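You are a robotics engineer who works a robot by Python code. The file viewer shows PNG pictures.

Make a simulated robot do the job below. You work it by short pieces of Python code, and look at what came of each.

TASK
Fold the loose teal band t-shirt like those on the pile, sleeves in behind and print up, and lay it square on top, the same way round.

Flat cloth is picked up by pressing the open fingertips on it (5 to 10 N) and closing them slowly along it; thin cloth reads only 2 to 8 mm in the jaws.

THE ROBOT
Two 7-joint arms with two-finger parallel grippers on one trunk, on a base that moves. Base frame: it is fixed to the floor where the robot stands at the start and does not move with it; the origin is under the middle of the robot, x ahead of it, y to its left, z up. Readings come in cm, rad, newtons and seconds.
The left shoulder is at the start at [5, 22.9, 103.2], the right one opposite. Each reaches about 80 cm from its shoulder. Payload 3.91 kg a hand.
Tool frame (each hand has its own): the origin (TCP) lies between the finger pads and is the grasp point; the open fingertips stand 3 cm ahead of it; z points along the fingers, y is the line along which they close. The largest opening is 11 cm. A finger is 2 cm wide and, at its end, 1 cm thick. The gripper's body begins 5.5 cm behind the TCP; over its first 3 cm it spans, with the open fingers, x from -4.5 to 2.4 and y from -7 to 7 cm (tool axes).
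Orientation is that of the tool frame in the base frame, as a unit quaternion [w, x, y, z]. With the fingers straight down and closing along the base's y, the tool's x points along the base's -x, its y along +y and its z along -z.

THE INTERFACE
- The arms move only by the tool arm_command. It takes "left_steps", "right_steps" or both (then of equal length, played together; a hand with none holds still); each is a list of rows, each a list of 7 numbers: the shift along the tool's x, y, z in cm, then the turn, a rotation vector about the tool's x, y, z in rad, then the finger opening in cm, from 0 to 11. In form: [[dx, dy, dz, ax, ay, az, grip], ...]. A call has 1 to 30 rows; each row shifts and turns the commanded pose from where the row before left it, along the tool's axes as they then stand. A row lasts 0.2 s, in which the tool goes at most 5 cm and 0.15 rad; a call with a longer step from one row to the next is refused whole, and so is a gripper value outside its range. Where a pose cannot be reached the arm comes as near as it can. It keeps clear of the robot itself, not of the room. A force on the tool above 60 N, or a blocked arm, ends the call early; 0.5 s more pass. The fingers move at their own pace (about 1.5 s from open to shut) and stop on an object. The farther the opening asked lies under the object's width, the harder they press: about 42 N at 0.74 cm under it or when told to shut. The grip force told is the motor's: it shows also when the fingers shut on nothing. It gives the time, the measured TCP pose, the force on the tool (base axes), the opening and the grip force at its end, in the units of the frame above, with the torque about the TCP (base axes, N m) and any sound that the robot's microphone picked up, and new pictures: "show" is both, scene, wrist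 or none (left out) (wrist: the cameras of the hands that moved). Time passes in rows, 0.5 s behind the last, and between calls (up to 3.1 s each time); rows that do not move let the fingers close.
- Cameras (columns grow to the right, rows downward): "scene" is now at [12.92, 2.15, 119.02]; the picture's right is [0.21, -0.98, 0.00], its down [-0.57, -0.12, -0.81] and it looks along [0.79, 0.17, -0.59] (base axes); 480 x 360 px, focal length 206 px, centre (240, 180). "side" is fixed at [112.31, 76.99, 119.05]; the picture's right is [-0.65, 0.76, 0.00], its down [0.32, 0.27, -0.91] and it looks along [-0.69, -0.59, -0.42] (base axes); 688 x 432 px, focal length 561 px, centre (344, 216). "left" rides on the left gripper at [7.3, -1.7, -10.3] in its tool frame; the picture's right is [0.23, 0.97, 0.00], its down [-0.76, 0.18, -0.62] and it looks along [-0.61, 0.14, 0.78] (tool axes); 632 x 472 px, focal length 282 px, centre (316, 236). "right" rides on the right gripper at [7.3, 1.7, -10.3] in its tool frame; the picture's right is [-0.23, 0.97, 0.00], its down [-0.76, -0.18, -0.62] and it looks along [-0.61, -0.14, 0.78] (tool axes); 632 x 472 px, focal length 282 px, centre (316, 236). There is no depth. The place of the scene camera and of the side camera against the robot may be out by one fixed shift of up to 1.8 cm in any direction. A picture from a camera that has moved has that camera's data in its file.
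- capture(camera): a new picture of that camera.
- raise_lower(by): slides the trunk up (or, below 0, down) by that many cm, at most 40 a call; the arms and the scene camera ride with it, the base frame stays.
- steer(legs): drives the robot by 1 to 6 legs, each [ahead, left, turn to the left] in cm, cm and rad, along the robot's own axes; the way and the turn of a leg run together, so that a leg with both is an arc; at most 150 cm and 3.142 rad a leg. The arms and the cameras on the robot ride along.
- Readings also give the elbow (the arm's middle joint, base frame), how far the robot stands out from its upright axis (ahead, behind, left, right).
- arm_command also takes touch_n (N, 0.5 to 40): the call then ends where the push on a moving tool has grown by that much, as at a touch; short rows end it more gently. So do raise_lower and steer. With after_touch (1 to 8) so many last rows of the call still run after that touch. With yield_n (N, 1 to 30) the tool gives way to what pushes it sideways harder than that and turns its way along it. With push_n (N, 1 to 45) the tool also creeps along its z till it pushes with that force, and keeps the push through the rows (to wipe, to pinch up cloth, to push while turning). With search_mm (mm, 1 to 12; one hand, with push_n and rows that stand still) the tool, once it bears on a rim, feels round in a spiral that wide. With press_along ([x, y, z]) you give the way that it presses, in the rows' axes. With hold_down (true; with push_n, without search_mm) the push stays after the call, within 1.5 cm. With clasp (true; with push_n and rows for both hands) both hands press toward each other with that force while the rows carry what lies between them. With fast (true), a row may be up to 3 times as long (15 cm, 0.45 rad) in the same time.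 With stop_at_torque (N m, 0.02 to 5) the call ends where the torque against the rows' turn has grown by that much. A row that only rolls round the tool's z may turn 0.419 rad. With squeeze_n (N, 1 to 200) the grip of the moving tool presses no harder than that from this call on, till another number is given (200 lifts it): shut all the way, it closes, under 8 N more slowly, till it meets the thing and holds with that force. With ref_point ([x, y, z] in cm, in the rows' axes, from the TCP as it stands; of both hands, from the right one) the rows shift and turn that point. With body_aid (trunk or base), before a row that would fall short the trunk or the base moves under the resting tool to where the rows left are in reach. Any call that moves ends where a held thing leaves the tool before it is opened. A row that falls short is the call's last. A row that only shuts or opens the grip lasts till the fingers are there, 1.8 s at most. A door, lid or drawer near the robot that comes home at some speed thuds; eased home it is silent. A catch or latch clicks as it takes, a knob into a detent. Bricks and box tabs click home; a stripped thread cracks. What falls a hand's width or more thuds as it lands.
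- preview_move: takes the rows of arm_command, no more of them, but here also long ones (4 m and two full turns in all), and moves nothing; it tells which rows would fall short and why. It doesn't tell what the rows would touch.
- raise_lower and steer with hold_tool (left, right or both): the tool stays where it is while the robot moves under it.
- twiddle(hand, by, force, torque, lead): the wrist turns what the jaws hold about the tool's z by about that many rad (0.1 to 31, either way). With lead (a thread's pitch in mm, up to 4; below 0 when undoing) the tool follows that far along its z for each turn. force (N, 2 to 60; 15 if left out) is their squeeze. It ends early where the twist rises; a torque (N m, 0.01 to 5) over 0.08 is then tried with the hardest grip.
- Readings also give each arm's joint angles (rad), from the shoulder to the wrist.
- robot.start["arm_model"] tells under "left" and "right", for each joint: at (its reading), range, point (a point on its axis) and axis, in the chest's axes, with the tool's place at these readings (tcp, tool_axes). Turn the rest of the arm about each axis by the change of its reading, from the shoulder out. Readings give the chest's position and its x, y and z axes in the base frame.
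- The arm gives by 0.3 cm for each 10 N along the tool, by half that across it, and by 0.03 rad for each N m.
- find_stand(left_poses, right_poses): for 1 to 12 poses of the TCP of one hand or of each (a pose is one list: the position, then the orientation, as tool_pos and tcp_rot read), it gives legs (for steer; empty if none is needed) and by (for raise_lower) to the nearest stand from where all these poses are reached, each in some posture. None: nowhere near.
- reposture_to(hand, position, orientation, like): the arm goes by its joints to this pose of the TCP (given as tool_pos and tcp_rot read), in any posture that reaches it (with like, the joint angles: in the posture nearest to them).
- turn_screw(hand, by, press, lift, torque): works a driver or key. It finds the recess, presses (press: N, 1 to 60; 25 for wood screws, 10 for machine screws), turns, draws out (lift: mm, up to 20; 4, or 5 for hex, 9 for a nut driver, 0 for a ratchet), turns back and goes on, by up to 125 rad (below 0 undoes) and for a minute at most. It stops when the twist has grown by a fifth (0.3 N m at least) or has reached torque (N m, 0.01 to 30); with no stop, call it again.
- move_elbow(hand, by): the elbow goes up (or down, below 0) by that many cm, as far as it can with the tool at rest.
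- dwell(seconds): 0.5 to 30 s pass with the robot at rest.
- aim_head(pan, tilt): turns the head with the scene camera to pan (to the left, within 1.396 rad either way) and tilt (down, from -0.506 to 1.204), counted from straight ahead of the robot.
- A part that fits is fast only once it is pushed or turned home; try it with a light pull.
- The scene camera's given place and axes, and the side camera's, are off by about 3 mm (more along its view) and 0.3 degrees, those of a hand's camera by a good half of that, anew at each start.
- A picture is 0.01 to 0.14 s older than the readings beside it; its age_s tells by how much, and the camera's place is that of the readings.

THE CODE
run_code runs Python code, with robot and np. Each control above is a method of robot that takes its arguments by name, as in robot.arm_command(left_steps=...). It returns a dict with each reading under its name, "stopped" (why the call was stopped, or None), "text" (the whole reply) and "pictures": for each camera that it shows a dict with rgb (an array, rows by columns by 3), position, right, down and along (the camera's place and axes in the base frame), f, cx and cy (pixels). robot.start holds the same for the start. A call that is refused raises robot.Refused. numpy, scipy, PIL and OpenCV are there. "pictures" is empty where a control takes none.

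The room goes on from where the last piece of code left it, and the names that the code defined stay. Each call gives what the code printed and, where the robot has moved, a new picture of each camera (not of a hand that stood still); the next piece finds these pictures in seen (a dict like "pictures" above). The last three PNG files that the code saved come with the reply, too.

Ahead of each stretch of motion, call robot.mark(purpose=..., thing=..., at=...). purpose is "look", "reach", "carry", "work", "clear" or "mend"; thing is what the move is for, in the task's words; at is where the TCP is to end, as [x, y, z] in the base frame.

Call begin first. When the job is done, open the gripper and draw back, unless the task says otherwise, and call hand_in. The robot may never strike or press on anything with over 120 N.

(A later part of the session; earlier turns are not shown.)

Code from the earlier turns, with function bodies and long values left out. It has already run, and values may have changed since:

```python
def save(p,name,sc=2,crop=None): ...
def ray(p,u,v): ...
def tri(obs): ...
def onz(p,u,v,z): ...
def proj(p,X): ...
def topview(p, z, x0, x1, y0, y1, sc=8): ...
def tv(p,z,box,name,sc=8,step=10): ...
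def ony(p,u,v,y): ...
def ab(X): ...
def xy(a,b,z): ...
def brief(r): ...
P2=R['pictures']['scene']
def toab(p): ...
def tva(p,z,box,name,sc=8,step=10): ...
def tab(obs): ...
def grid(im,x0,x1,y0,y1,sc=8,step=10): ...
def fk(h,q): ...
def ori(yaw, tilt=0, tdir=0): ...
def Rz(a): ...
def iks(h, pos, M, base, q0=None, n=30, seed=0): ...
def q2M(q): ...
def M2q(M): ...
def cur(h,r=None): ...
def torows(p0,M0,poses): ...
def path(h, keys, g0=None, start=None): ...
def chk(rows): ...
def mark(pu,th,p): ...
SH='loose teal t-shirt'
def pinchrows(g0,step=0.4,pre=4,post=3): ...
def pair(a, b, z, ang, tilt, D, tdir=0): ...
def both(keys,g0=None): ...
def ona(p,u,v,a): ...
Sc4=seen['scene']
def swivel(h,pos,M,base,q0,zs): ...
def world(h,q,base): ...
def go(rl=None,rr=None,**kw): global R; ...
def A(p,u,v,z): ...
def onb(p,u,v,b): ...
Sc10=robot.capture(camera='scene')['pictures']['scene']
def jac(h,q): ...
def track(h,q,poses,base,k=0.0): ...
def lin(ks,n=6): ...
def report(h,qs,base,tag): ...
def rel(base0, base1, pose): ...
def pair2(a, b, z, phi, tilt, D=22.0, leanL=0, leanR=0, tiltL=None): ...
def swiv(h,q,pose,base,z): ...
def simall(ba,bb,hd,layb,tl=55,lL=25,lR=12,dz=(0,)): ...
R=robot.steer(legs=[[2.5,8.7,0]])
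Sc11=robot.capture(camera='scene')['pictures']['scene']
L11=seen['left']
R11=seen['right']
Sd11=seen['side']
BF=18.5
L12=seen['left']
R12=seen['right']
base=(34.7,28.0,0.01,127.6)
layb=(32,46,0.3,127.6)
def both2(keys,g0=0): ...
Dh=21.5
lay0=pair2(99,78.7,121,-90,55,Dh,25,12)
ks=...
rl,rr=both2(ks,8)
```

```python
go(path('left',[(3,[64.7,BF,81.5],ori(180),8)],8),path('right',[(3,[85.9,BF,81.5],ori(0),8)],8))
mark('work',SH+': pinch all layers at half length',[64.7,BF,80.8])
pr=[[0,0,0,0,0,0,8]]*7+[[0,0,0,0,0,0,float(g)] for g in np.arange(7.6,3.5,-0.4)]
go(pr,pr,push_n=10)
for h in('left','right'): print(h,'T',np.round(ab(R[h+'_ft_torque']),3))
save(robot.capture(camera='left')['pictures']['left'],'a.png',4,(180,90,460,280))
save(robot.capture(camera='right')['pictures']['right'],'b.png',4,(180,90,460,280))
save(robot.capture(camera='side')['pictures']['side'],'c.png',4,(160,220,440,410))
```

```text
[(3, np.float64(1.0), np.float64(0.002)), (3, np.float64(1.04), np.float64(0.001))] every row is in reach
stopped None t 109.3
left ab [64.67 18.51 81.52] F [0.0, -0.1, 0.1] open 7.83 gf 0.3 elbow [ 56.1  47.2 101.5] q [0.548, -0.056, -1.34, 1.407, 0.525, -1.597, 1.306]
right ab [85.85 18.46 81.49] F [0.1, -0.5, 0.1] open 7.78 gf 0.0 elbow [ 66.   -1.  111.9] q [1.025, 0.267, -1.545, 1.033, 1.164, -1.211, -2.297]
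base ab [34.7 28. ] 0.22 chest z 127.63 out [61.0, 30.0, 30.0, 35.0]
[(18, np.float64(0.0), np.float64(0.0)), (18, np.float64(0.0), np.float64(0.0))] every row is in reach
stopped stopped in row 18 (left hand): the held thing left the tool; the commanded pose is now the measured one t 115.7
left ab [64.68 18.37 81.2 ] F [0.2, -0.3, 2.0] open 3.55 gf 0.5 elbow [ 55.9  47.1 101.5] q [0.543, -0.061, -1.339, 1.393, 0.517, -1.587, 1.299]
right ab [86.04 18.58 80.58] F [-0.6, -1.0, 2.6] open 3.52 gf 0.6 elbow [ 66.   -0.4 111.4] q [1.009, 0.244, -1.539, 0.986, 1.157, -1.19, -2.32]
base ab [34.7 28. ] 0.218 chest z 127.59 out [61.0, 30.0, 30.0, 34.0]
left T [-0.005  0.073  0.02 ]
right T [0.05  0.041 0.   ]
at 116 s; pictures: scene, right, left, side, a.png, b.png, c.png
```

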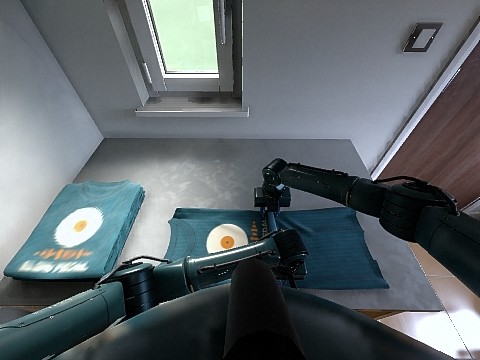

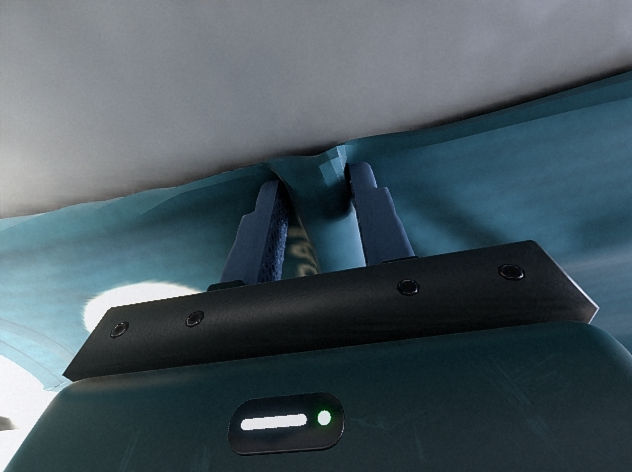

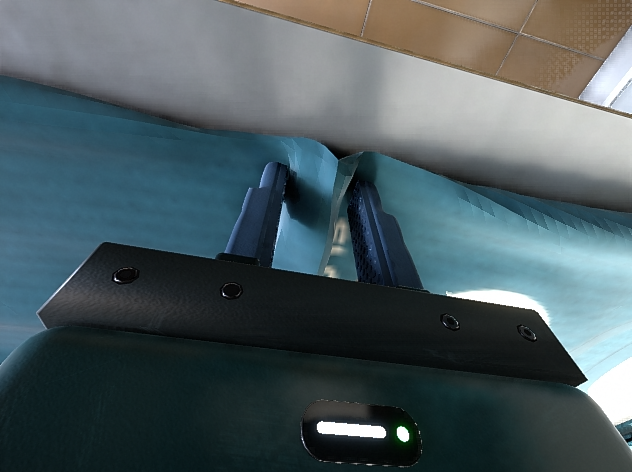

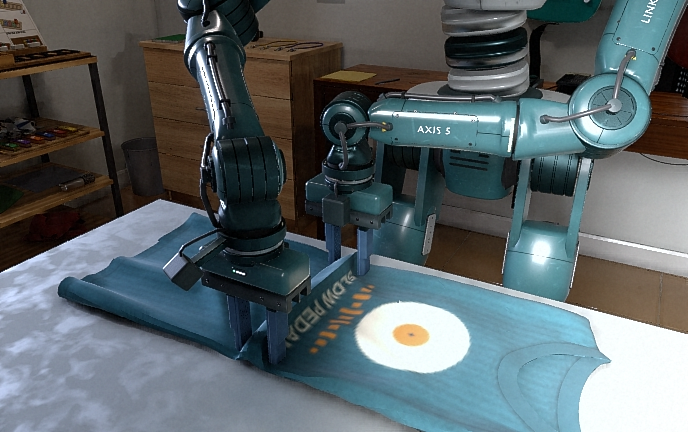

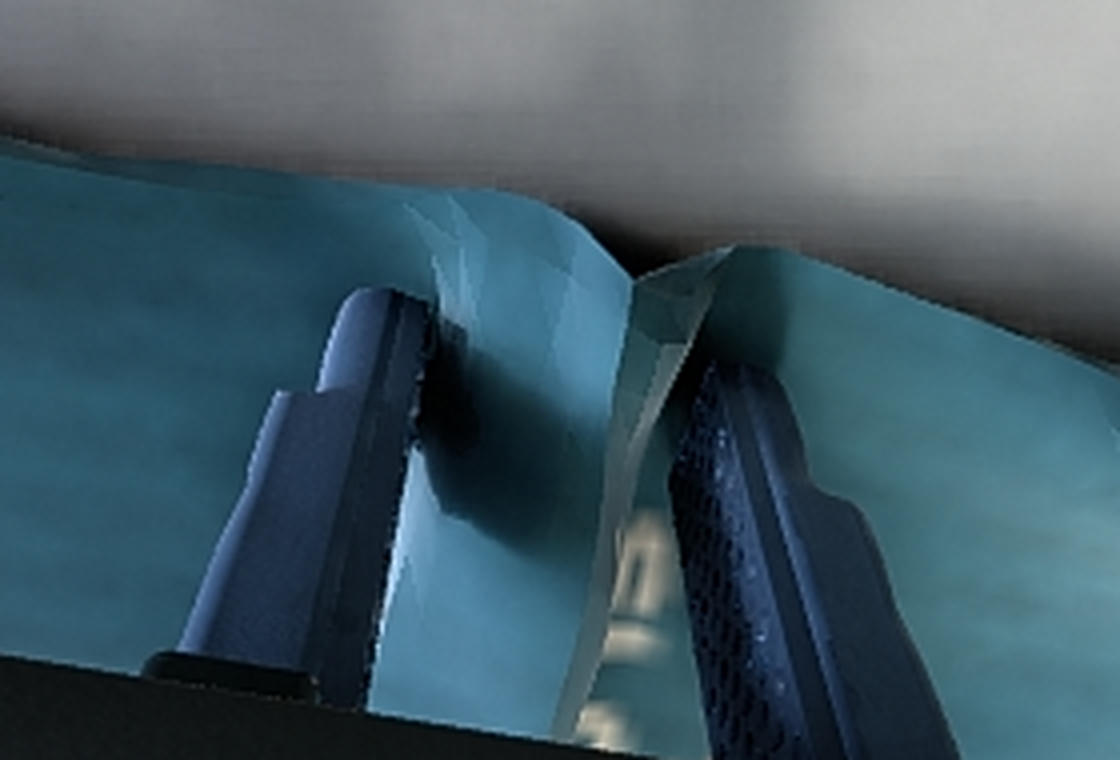

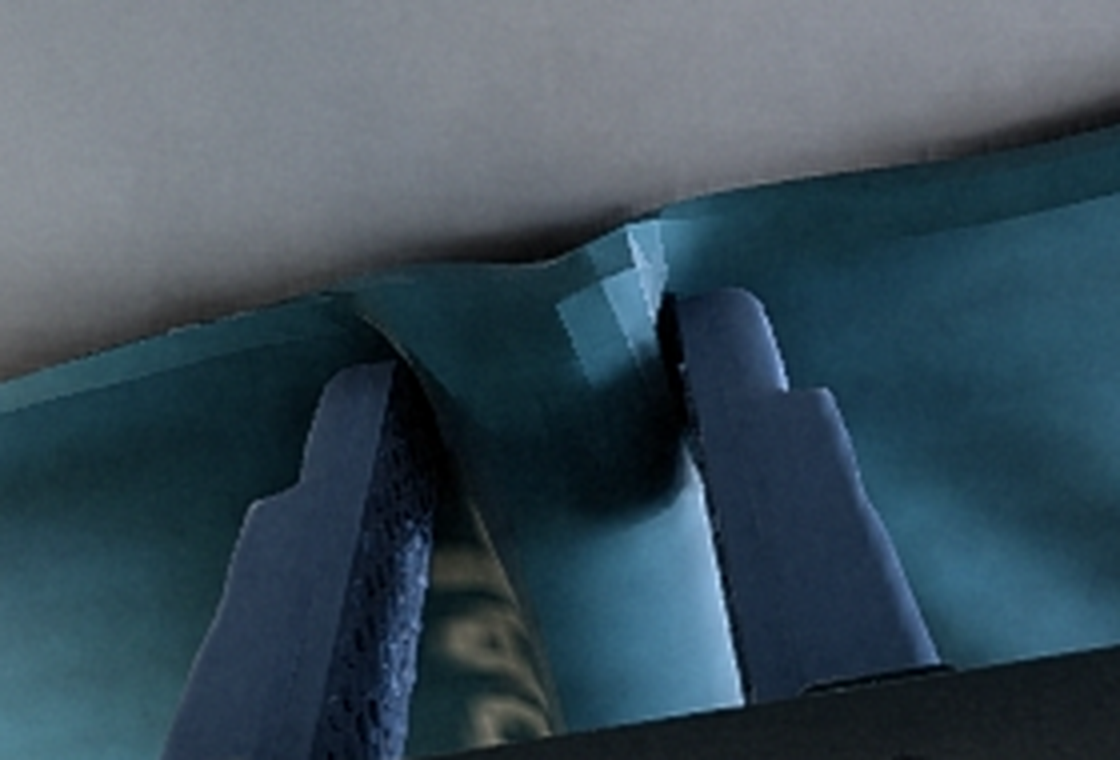

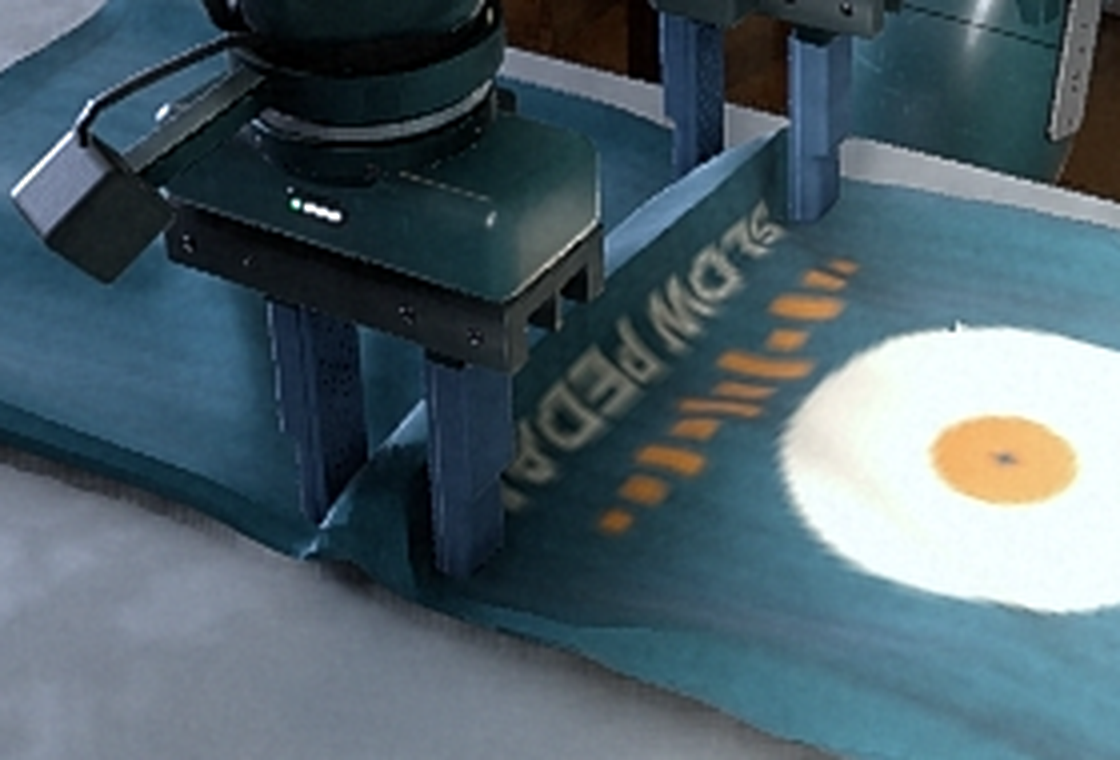

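```python
pr=[[0,0,0,0,0,0,3.55]]*5+[[0,0,0,0,0,0,float(g)] for g in (3.1,2.7,2.3,1.9,1.5,1.1,0,0,0)]
go(pr,pr,push_n=10)
def snaps():
    save(robot.capture(camera='left')['pictures']['left'],'a.png',4,(180,90,460,280))
    save(robot.capture(camera='right')['pictures']['right'],'b.png',4,(180,90,460,280))
snaps()
save(robot.capture(camera='side')['pictures']['side'],'c.png',4,(160,220,440,410))
```

```text
[(14, np.float64(0.0), np.float64(0.0)), (14, np.float64(0.0), np.float64(0.0))] every row is in reach
stopped None t 119.2
left ab [64.72 18.26 81.07] F [0.4, -0.5, 8.3] open 0.65 gf 26.7 elbow [ 55.9  47.1 101.4] q [0.541, -0.063, -1.337, 1.384, 0.517, -1.576, 1.29]
right ab [86.11 18.66 80.48] F [-0.2, -1.1, 9.9] open 0.68 gf 25.3 elbow [ 65.9  -0.2 111.3] q [1.005, 0.243, -1.538, 0.981, 1.152, -1.182, -2.32]
base ab [34.7 28. ] 0.22 chest z 127.62 out [61.0, 30.0, 30.0, 34.0]
at 119 s; pictures: scene, right, left, side, a.png, b.png, c.png
```

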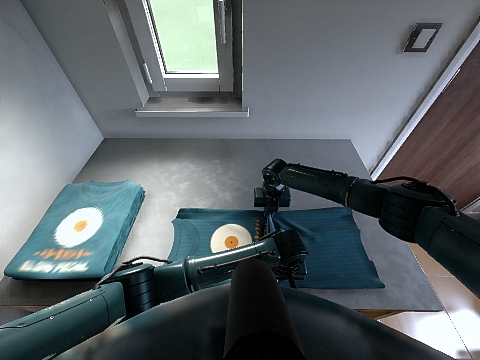

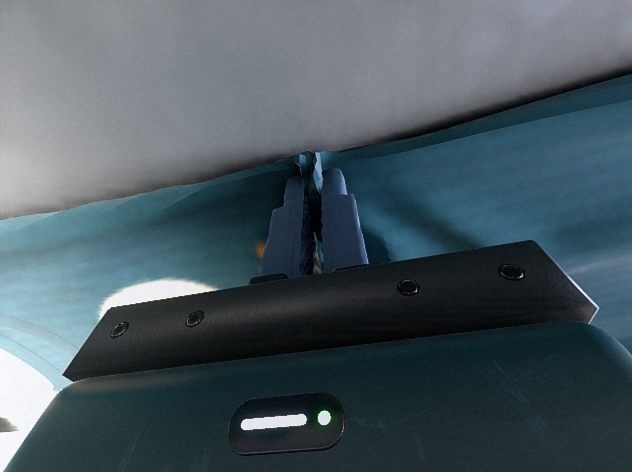

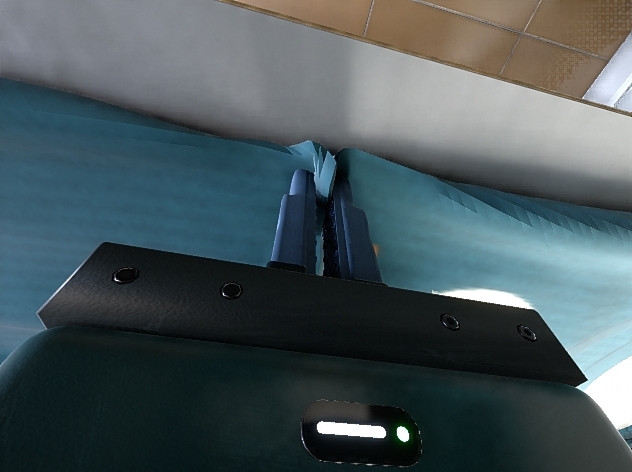

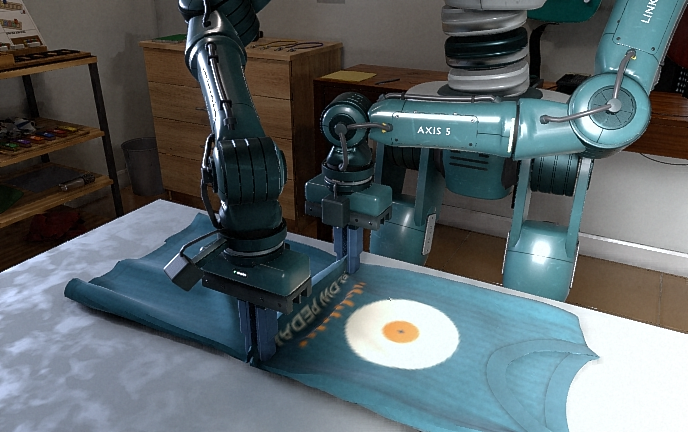

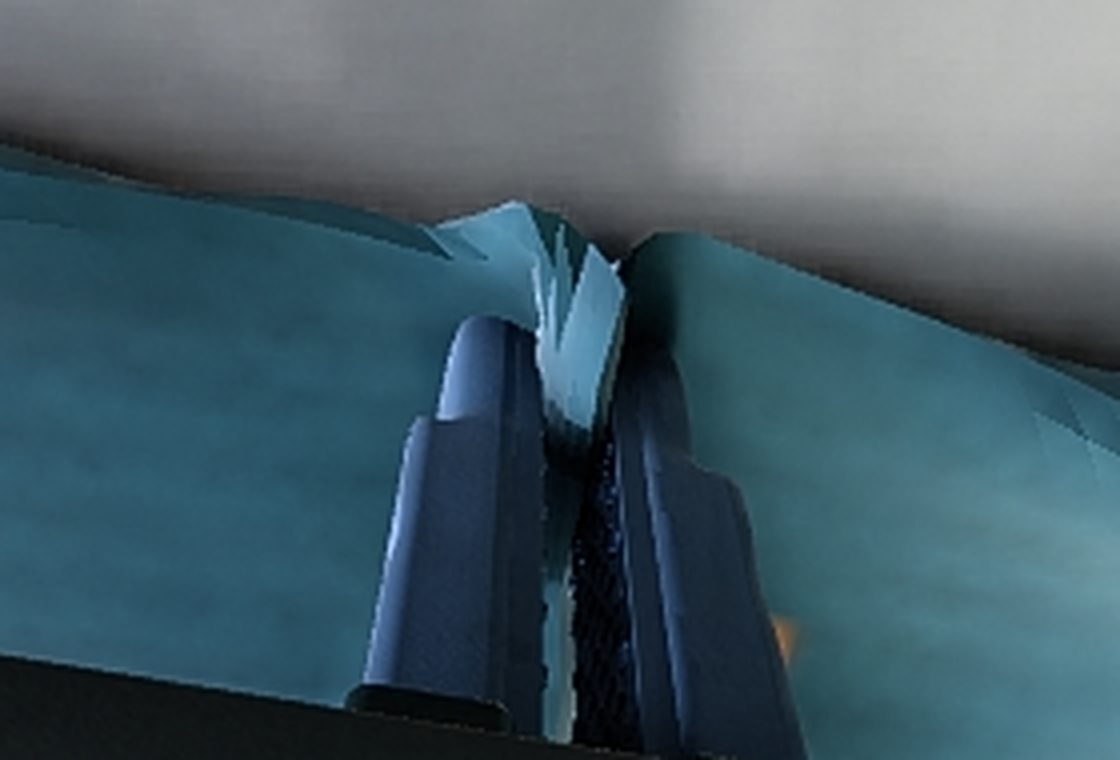

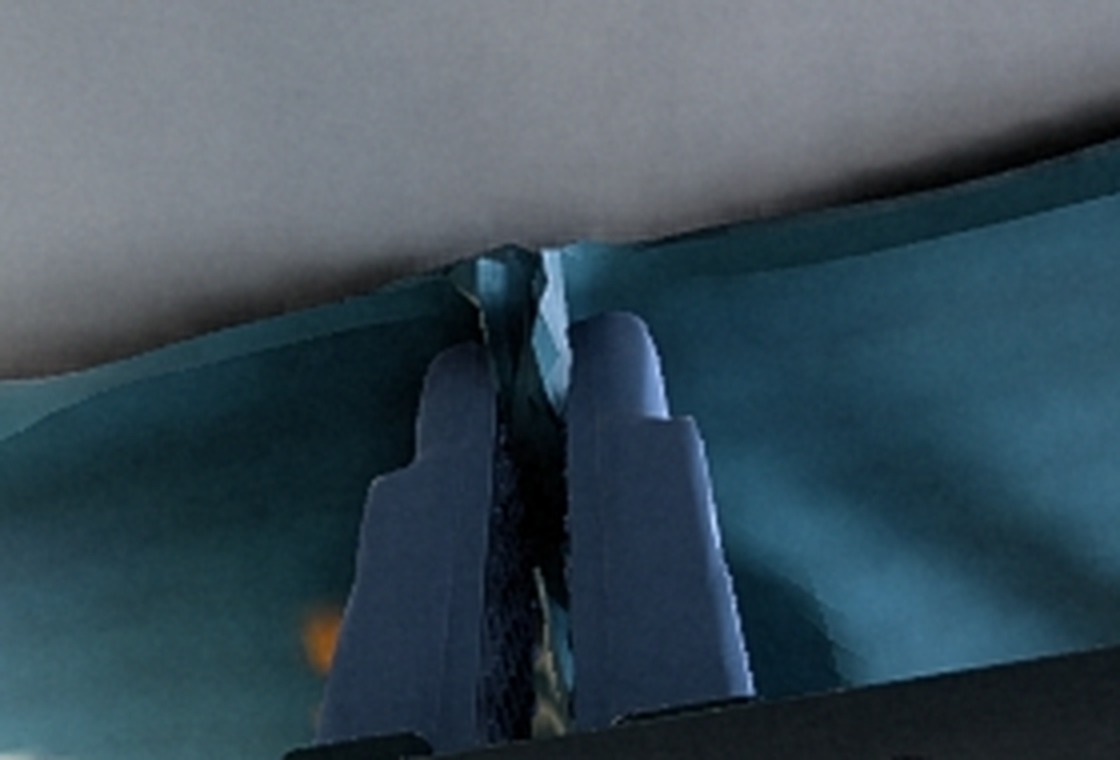

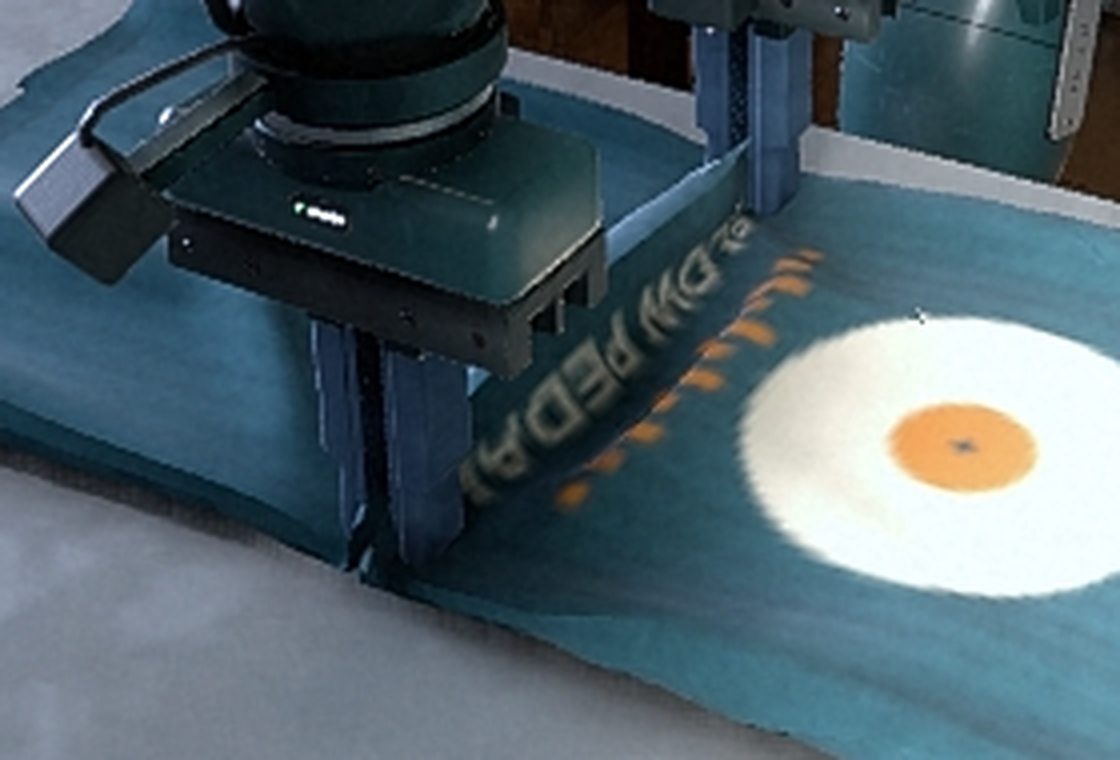

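```python
Dh=21.7
mark('work',SH+': lift the half fold',[64.6,29,92])
go(*both2([(2,pair2(75.4,19.8,83,0,0,Dh-.2,tiltL=0),0),(7,pair2(75.4,28.5,92,0,4,Dh,tiltL=0),0)]))
save(robot.capture(camera='side')['pictures']['side'],'a.png',2.5,(100,130,640,432))
```

```text
[(7, np.float64(3.24), np.float64(0.007)), (7, np.float64(3.21), np.float64(0.014))] every row is in reach
stopped None t 121.2
left ab [64.53 28.56 91.7 ] F [1.1, -0.2, 0.0] open 0.62 gf 25.3 elbow [ 58.   56.8 103.4] q [0.63, 0.253, -1.237, 1.951, 0.709, -1.873, 1.391]
right ab [86.18 28.37 91.46] F [0.1, -0.5, -0.2] open 0.65 gf 24.4 elbow [ 68.4   3.3 115.1] q [1.147, 0.126, -1.45, 1.103, 1.208, -1.381, -2.161]
base ab [34.7 28. ] 0.218 chest z 127.7 out [61.0, 30.0, 35.0, 31.0]
at 122 s; pictures: scene, right, left, side, a.png
```

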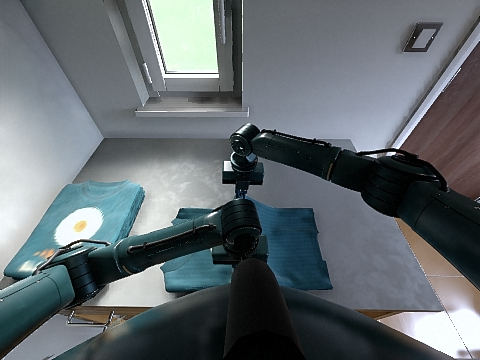

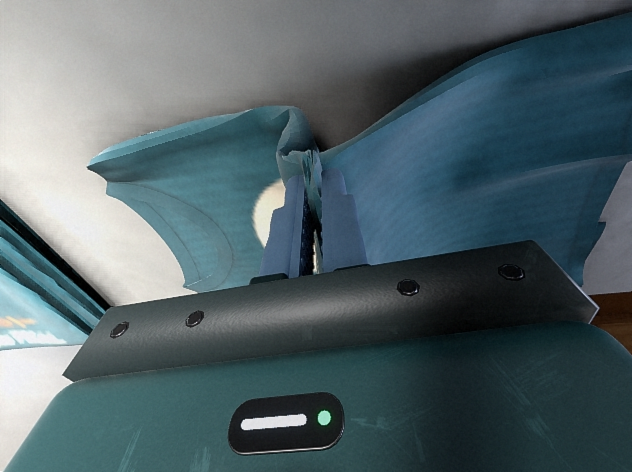

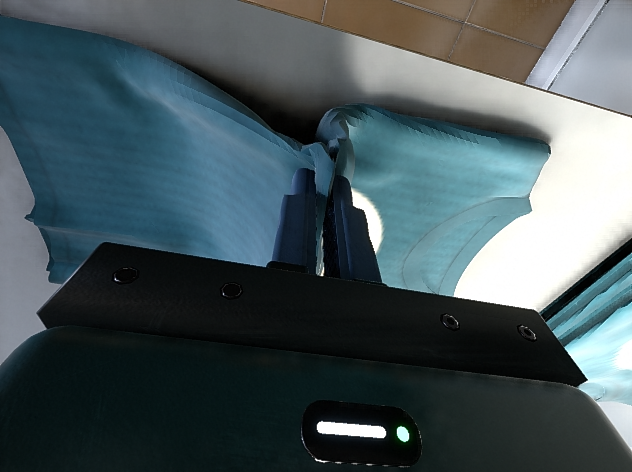

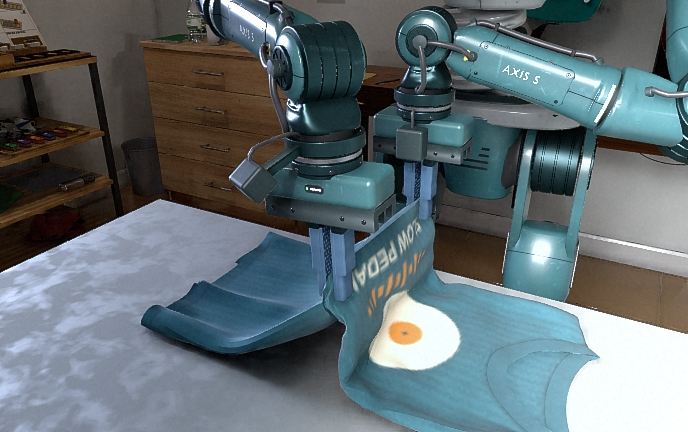

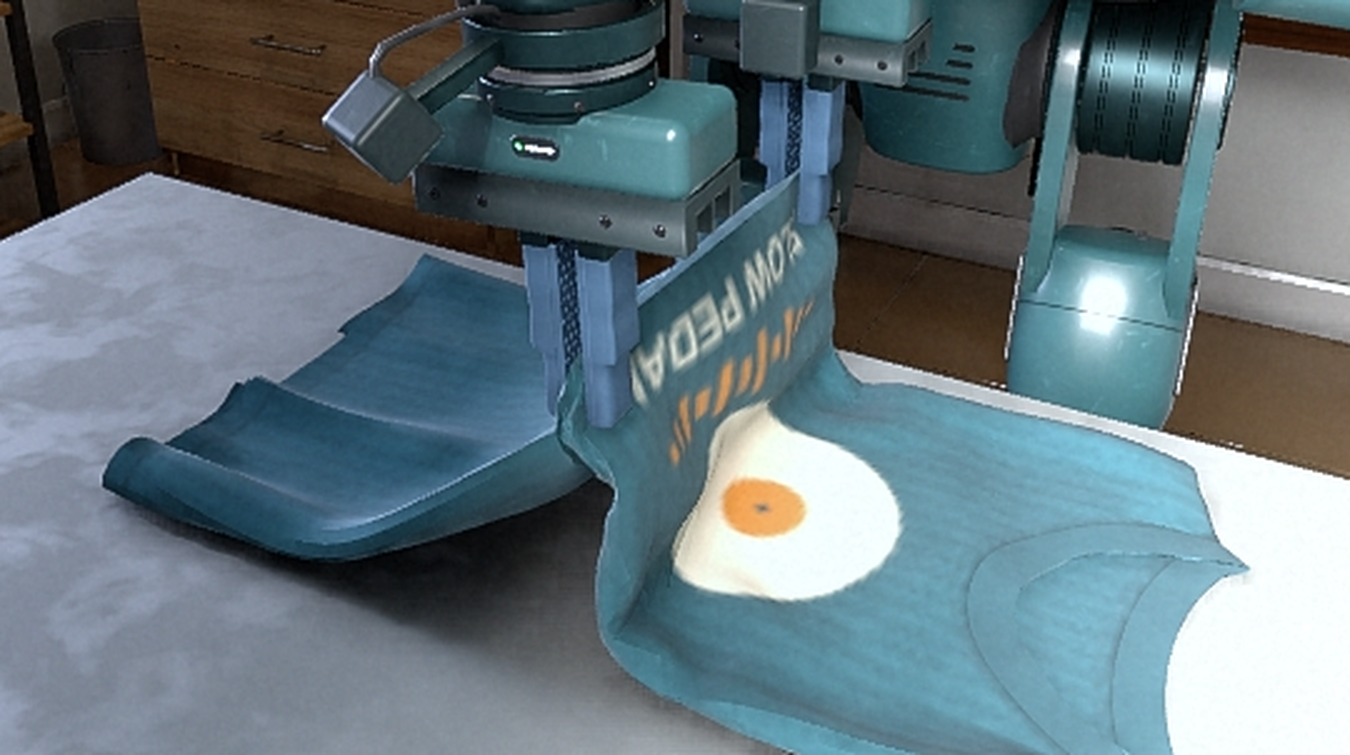

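```python
mark('carry',SH+': lift it off the table',[66,49,118])
ks=[(7,pair2(75.4,39.5,103.5,-3,13,Dh,tiltL=0),0),(12,pair2(75.8,45,112.5,-10,20,Dh,tiltL=4),0),(16,pair2(77,46,118,-22,24,Dh,tiltL=10),0)]
go(*both2(ks))
```

```text
[(16, np.float64(2.42), np.float64(0.059)), (16, np.float64(2.5), np.float64(0.055))] every row is in reach
stopped None t 125.3
left ab [ 66.86  50.1  117.99] F [0.7, 0.0, -0.8] open 0.62 gf 25.7 elbow [ 57.9  75.6 131.7] q [1.772, 0.979, -1.424, 2.327, 1.773, -1.868, 0.97]
right ab [ 87.17  42.02 118.01] F [0.0, 0.0, -0.4] open 0.65 gf 23.9 elbow [ 70.7   9.7 126.3] q [1.499, -0.084, -1.169, 1.105, 1.335, -1.482, -1.62]
base ab [34.7 28. ] 0.22 chest z 127.68 out [59.0, 30.0, 54.0, 30.0]
at 126 s; pictures: scene, right, left, side
```

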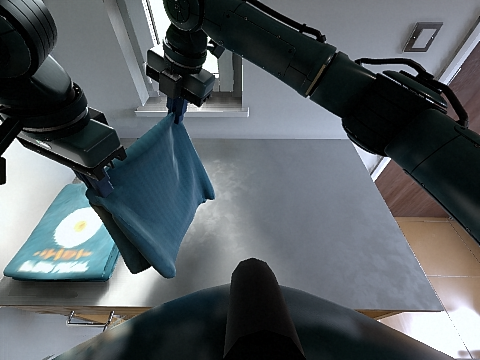

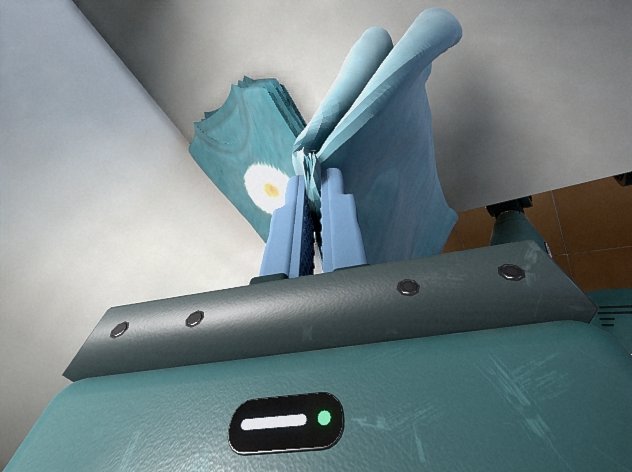

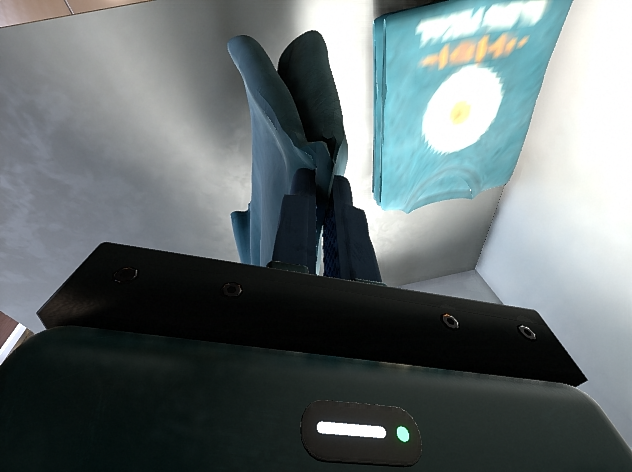

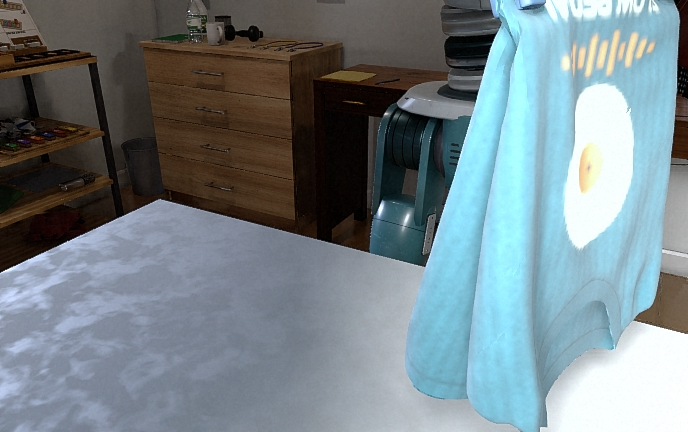

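```python
base=(34.7,28.0,0.01,127.7)
def laykeys(a0=102,tl=55,lL=25,lR=12,bc=78.7):
    return [pair2(*x,-90,tl,Dh,lL,lR) for x in[(a0,bc,120),(a0-2,bc,113),(80,bc,98),(63,bc,86)]]
def sim2(layb,dz=(0,-6,-9),**kw):
    lay=laykeys(**kw)
    K=[(cur('left')[:2],cur('right')[:2]),pair2(87,46,120,-60,40,Dh,10,5),(rel(base,layb,lay[0][0]),rel(base,layb,lay[0][1]))]
    print('start here',np.round(K[-1][0][0],1),np.round(K[-1][1][0],1))
    for i,h in enumerate(('left','right')):
        qs=track(h,R[h+'_joint angles'],lin([k[i] for k in K],8),base);report(h,qs,base,'turn')
        for d in (dz if h=='left' else (0,)):
            q=swiv(h,qs[-1],lay[0][i],layb,world(h,qs[-1],layb)[2][3][2]+d)
            qs2=track(h,q,lin([k[i] for k in lay],6),layb);report(h,qs2,layb,'lay %d'%d)
for layb in[(35,46,0.3,127.7),(35,43,0.35,127.7),(36,48,0.2,127.7)]:
    print(layb);sim2(layb)
```

```text
(35, 46, 0.3, 127.7)
start here [111.4  50.6 120. ] [105.2  29.8 120. ]
   turn left margin 0.05 (j6) |q6|min 0.90 maxstep 0.23 elbow b max 75 zmin 130 end q [ 1.67  0.37 -1.7   0.93  0.83 -0.9  -0.76] elb [ 69.  61. 130.]
   lay 0 left margin 0.52 (j3) |q6|min 0.87 maxstep 0.19 elbow b max 99 zmin 117 end q [ 0.93  1.09 -2.05  1.95 -0.5  -1.18  0.37] elb [ 37.  98. 117.]
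   lay -6 left margin 0.55 (j4) |q6|min 1.00 maxstep 0.19 elbow b max 97 zmin 114 end q [ 0.37  1.13 -1.37  1.95 -0.55 -1.05  0.12] elb [ 30.  97. 114.]
   lay -9 left margin 0.55 (j4) |q6|min 0.94 maxstep 0.19 elbow b max 95 zmin 109 end q [-0.03  1.04 -0.88  1.95 -0.57 -0.94 -0.09] elb [ 26.  94. 111.]
   turn right margin 0.36 (j2) |q6|min 1.23 maxstep 0.09 elbow b max 9 zmin 124 end q [ 1.47 -0.   -1.25  0.99  0.48 -1.23 -0.38] elb [ 71.   7. 125.]
   lay 0 right margin 0.22 (j2) |q6|min 1.22 maxstep 0.14 elbow b max 38 zmin 104 end q [ 0.67 -0.18 -1.87  1.4  -0.23 -1.7   0.46] elb [ 62.  38. 104.]
(35, 43, 0.35, 127.7)
start here [113.4  49.5 120. ] [106.2  29.1 120. ]
   turn left margin 0.05 (j6) |q6|min 0.81 maxstep 0.29 elbow b max 75 zmin 130 end q [ 1.65  0.29 -1.68  0.76  0.91 -0.81 -0.9 ] elb [ 70.  58. 130.]
   lay 0 left margin 0.60 (j3) |q6|min 0.78 maxstep 0.22 elbow b max 96 zmin 118 end q [ 0.91  1.11 -1.97  1.88 -0.5  -1.04  0.33] elb [ 34.  96. 118.]
   lay -6 left margin 0.62 (j4) |q6|min 0.86 maxstep 0.22 elbow b max 93 zmin 111 end q [ 0.16  1.08 -1.03  1.88 -0.53 -0.86 -0.04] elb [ 26.  92. 112.]
   lay -9 left margin 0.53 (j2) |q6|min 0.62 maxstep 0.22 elbow b max 85 zmin 103 end q [-0.32  0.67 -0.26  1.88 -0.38 -0.62 -0.74] elb [ 20.  82. 104.]
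   turn right margin 0.36 (j2) |q6|min 1.23 maxstep 0.12 elbow b max 9 zmin 124 end q [ 1.48 -0.03 -1.26  0.91  0.47 -1.23 -0.36] elb [ 71.   8. 126.]
   lay 0 right margin 0.16 (j2) |q6|min 1.21 maxstep 0.14 elbow b max 38 zmin 104 end q [ 0.68 -0.24 -1.86  1.29 -0.19 -1.68  0.48] elb [ 61.  38. 104.]
(36, 48, 0.2, 127.7)
start here [107.4  56.3 120. ] [103.3  35.  120. ]
   turn left margin 0.05 (j6) |q6|min 1.01 maxstep 0.15 elbow b max 75 zmin 131 end q [ 1.7   0.58 -1.73  1.2   0.76 -1.01 -0.62] elb [ 66.  66. 131.]
   lay 0 left margin 0.43 (j3) |q6|min 0.98 maxstep 0.16 elbow b max 101 zmin 118 end q [ 0.9   1.14 -2.14  2.03 -0.53 -1.32  0.46] elb [ 41. 100. 118.]
   lay -6 left margin 0.45 (j4) |q6|min 1.10 maxstep 0.16 elbow b max 100 zmin 116 end q [ 0.46  1.2  -1.62  2.03 -0.59 -1.22  0.3 ] elb [ 36. 100. 116.]
   lay -9 left margin 0.45 (j4) |q6|min 1.15 maxstep 0.16 elbow b max 100 zmin 114 end q [ 0.18  1.19 -1.29  2.03 -0.62 -1.16  0.21] elb [ 34.  99. 115.]
   turn right margin 0.32 (j2) |q6|min 1.21 maxstep 0.09 elbow b max 10 zmin 124 end q [ 1.47 -0.08 -1.26  0.97  0.49 -1.21 -0.4 ] elb [ 71.  10. 125.]
   lay 0 right margin 0.20 (j2) |q6|min 1.19 maxstep 0.14 elbow b max 38 zmin 103 end q [ 0.65 -0.2  -1.93  1.43 -0.25 -1.69  0.44] elb [ 61.  38. 103.]
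at 126 s; pictures: none, as the robot has not moved
```

```python
layb=(35,44,0.33,127.7)
lay=laykeys()
S0=(rel(base,layb,lay[0][0]),rel(base,layb,lay[0][1]))
ks=[(5,pair2(82,45.3,119.5,-40,30,Dh,4,2,tiltL=22),0),(13,pair2(95,42.8,120,-73,42,Dh,13,6),0),(24,S0,0)]
mark('carry',SH+': turn it the way of the pile',S0[0][0])
go(*both2(ks))
qL=np.array(R['left_joint angles']);z0=ab(R['left_elbow'])[2]
for d in(-8,-10,-11,-12,-13):
    q=swiv('left',qL,lay[0][0],layb,z0+d);print(np.round(q,2),np.round(world('left',q,layb)[2][3],1))
    report('left',track('left',q,lin([k[0] for k in lay],6),layb),layb,'lay %d'%d)
```

```text
[(24, np.float64(2.48), np.float64(0.077)), (24, np.float64(1.36), np.float64(0.072))] every row is in reach
stopped None t 132.2
left ab [112.62  49.99 120.13] F [-0.7, -2.6, -0.8] open 0.62 gf 25.5 elbow [ 69.3  59.3 131.5] q [1.719, 0.33, -1.833, 0.85, 0.977, -0.799, -0.799]
right ab [105.79  29.47 120.04] F [1.6, 2.6, -1.1] open 0.6 gf 23.0 elbow [ 70.9   8.1 125.3] q [1.475, -0.031, -1.25, 0.93, 0.468, -1.234, -0.363]
base ab [34.7 28. ] 0.22 chest z 127.66 out [81.0, 30.0, 38.0, 30.0]
[ 1.4   0.27 -1.02  0.83  0.44 -1.   -1.1 ] [ 58.6  83.3 123.5]
   lay -8 left margin 0.60 (j4) |q6|min 0.92 maxstep 0.21 elbow b max 94 zmin 112 end q [ 0.19  1.1  -1.1   1.91 -0.54 -0.92  0.01] elb [ 27.  94. 113.]
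[ 1.32  0.21 -0.78  0.83  0.28 -1.04 -1.21] [ 59.   81.8 121.5]
   lay -10 left margin 0.60 (j4) |q6|min 0.80 maxstep 0.21 elbow b max 91 zmin 107 end q [-0.14  0.96 -0.66  1.91 -0.53 -0.8  -0.24] elb [ 23.  90. 109.]
[ 1.28  0.17 -0.64  0.83  0.18 -1.05 -1.28] [ 59.4  80.8 120.5]
   lay -11 left margin 0.58 (j2) |q6|min 0.71 maxstep 0.21 elbow b max 88 zmin 105 end q [-0.29  0.8  -0.4   1.91 -0.48 -0.71 -0.49] elb [ 21.  86. 106.]
[ 1.25  0.11 -0.47  0.83  0.06 -1.06 -1.36] [ 59.8  79.2 119.5]
   lay -12 left margin 0.52 (j2) |q6|min 0.61 maxstep 0.21 elbow b max 84 zmin 101 end q [-0.37  0.58 -0.17  1.91 -0.36 -0.61 -0.85] elb [ 20.  80. 103.]
[ 1.21 -0.01 -0.19  0.83 -0.15 -1.05 -1.5 ] [ 60.6  76.4 118.5]
   lay -13 left margin 0.40 (j2) |q6|min 0.54 maxstep 0.21 elbow b max 77 zmin 98 end q [-0.39  0.28  0.06  1.91 -0.1  -0.54 -1.4 ] elb [20. 72. 99.]
at 132 s; pictures: scene, right, left, side
```

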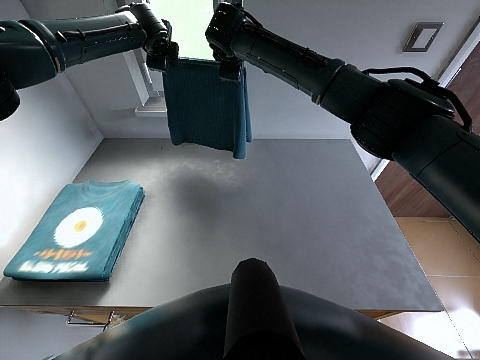

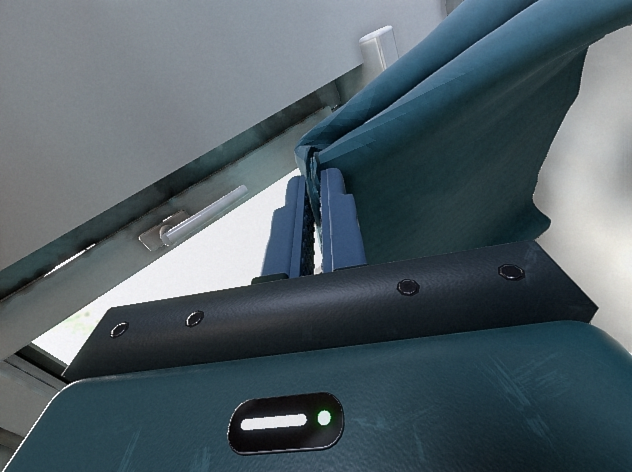

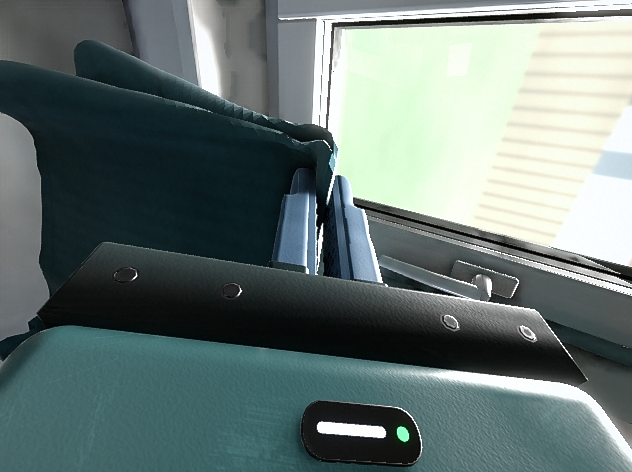

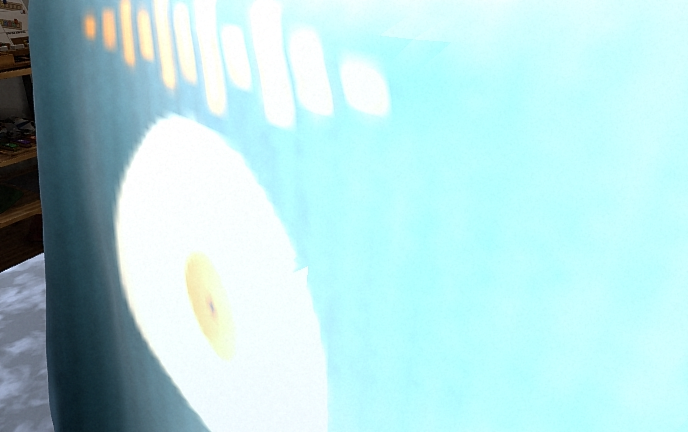

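```python
mark('carry',SH+': elbow in for the wall by the pile',cur('left')[0])
R=robot.move_elbow(hand='left',by=-12.3);brief(R)
qL=np.array(R['left_joint angles'])
report('left',track('left',qL,lin([k[0] for k in lay],6),layb),layb,'lay')
ks=[(n,(rel(base,layb,k[0]),rel(base,layb,k[1])),0) for n,k in zip((4,16,28),lay[1:])]
rl,rr=both2(ks);print(robot.preview_move(left_steps=rl,right_steps=rr)['text'])
Sc13=robot.capture(camera='scene')['pictures']['scene'];R13=robot.capture(camera='right')['pictures']['right'];L13=robot.capture(camera='left')['pictures']['left']
save(Sc13,'a.png',5,(130,30,290,180))
```

```text
stopped None t 135.8
left ab [112.65  50.09 120.11] F [-0.5, -2.3, -1.0] open 0.62 gf 26.1 elbow [ 69.4  54.6 119.6] q [1.255, 0.148, -0.541, 0.855, 0.127, -1.063, -1.321]
right ab [105.7   29.48 119.94] F [1.1, 2.5, -1.4] open 0.6 gf 22.9 elbow [ 70.9   8.1 125.3] q [1.478, -0.03, -1.258, 0.934, 0.476, -1.236, -0.36]
base ab [34.7 28. ] 0.22 chest z 127.6 out [81.0, 30.0, 33.0, 30.0]
   lay left margin 0.55 (j2) |q6|min 0.65 maxstep 0.21 elbow b max 86 zmin 103 end q [-0.34  0.68 -0.27  1.91 -0.43 -0.65 -0.68] elb [ 20.  83. 104.]
every row is in reach
at 136 s; pictures: scene, side, a.png
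```

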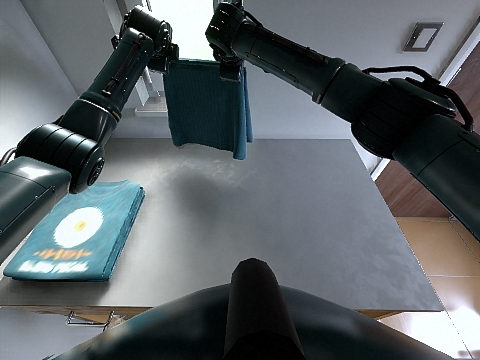

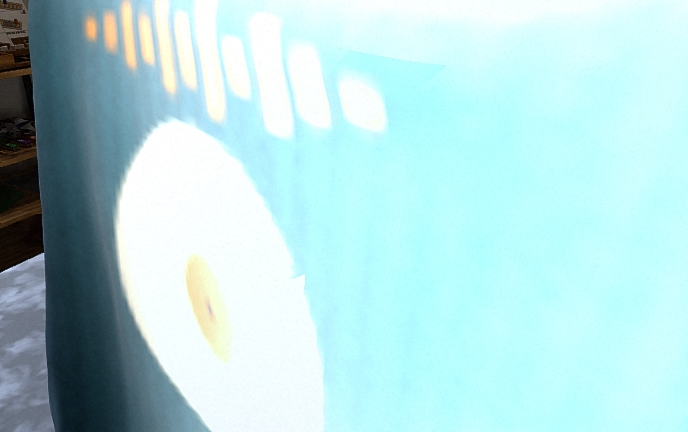

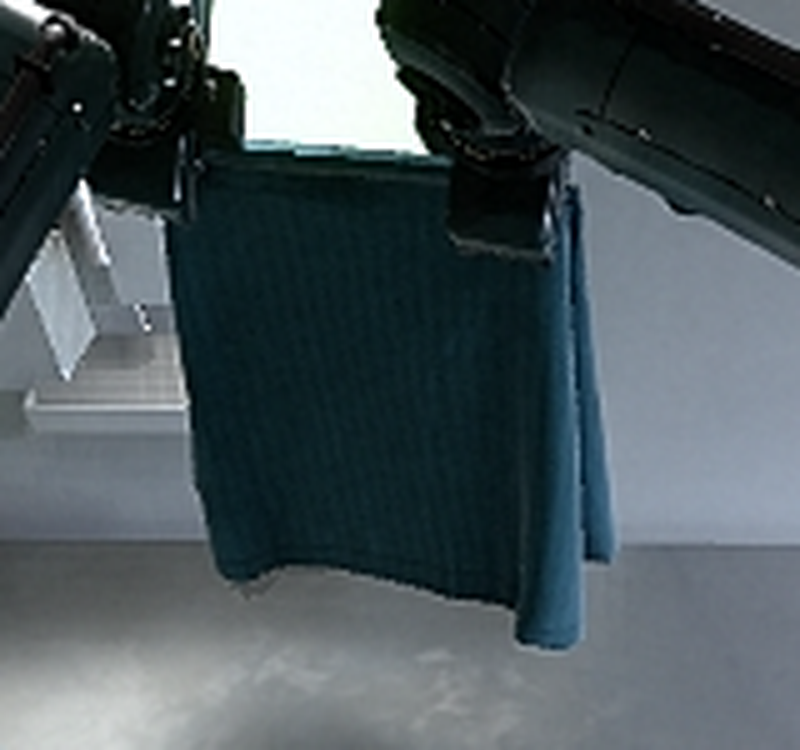

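```python
mark('carry',SH+': to the pile',[102,88.7,120])
R=robot.steer(legs=[[2.88,14.99,0.32]]);brief(R)
Sc14=robot.capture(camera='scene')['pictures']['scene'];R14=robot.capture(camera='right')['pictures']['right'];L14=robot.capture(camera='left')['pictures']['left']
save(Sc14,'a.png',4,(70,20,330,290))
```

```text
stopped None t 138.7
left ab [101.8   88.79 120.05] F [0.0, -2.5, -0.7] open 0.62 gf 25.5 elbow [ 59.4  79.4 119.6] q [1.255, 0.148, -0.545, 0.855, 0.129, -1.063, -1.321]
right ab [101.81  67.14 119.96] F [0.2, 2.7, -1.0] open 0.6 gf 22.2 elbow [ 75.6  35.6 125.3] q [1.478, -0.03, -1.258, 0.934, 0.476, -1.236, -0.358]
base ab [35.5 42.6] 0.54 chest z 127.57 out [81.0, 30.0, 33.0, 30.0]
at 141 s; pictures: scene, right, left, side, a.png
```

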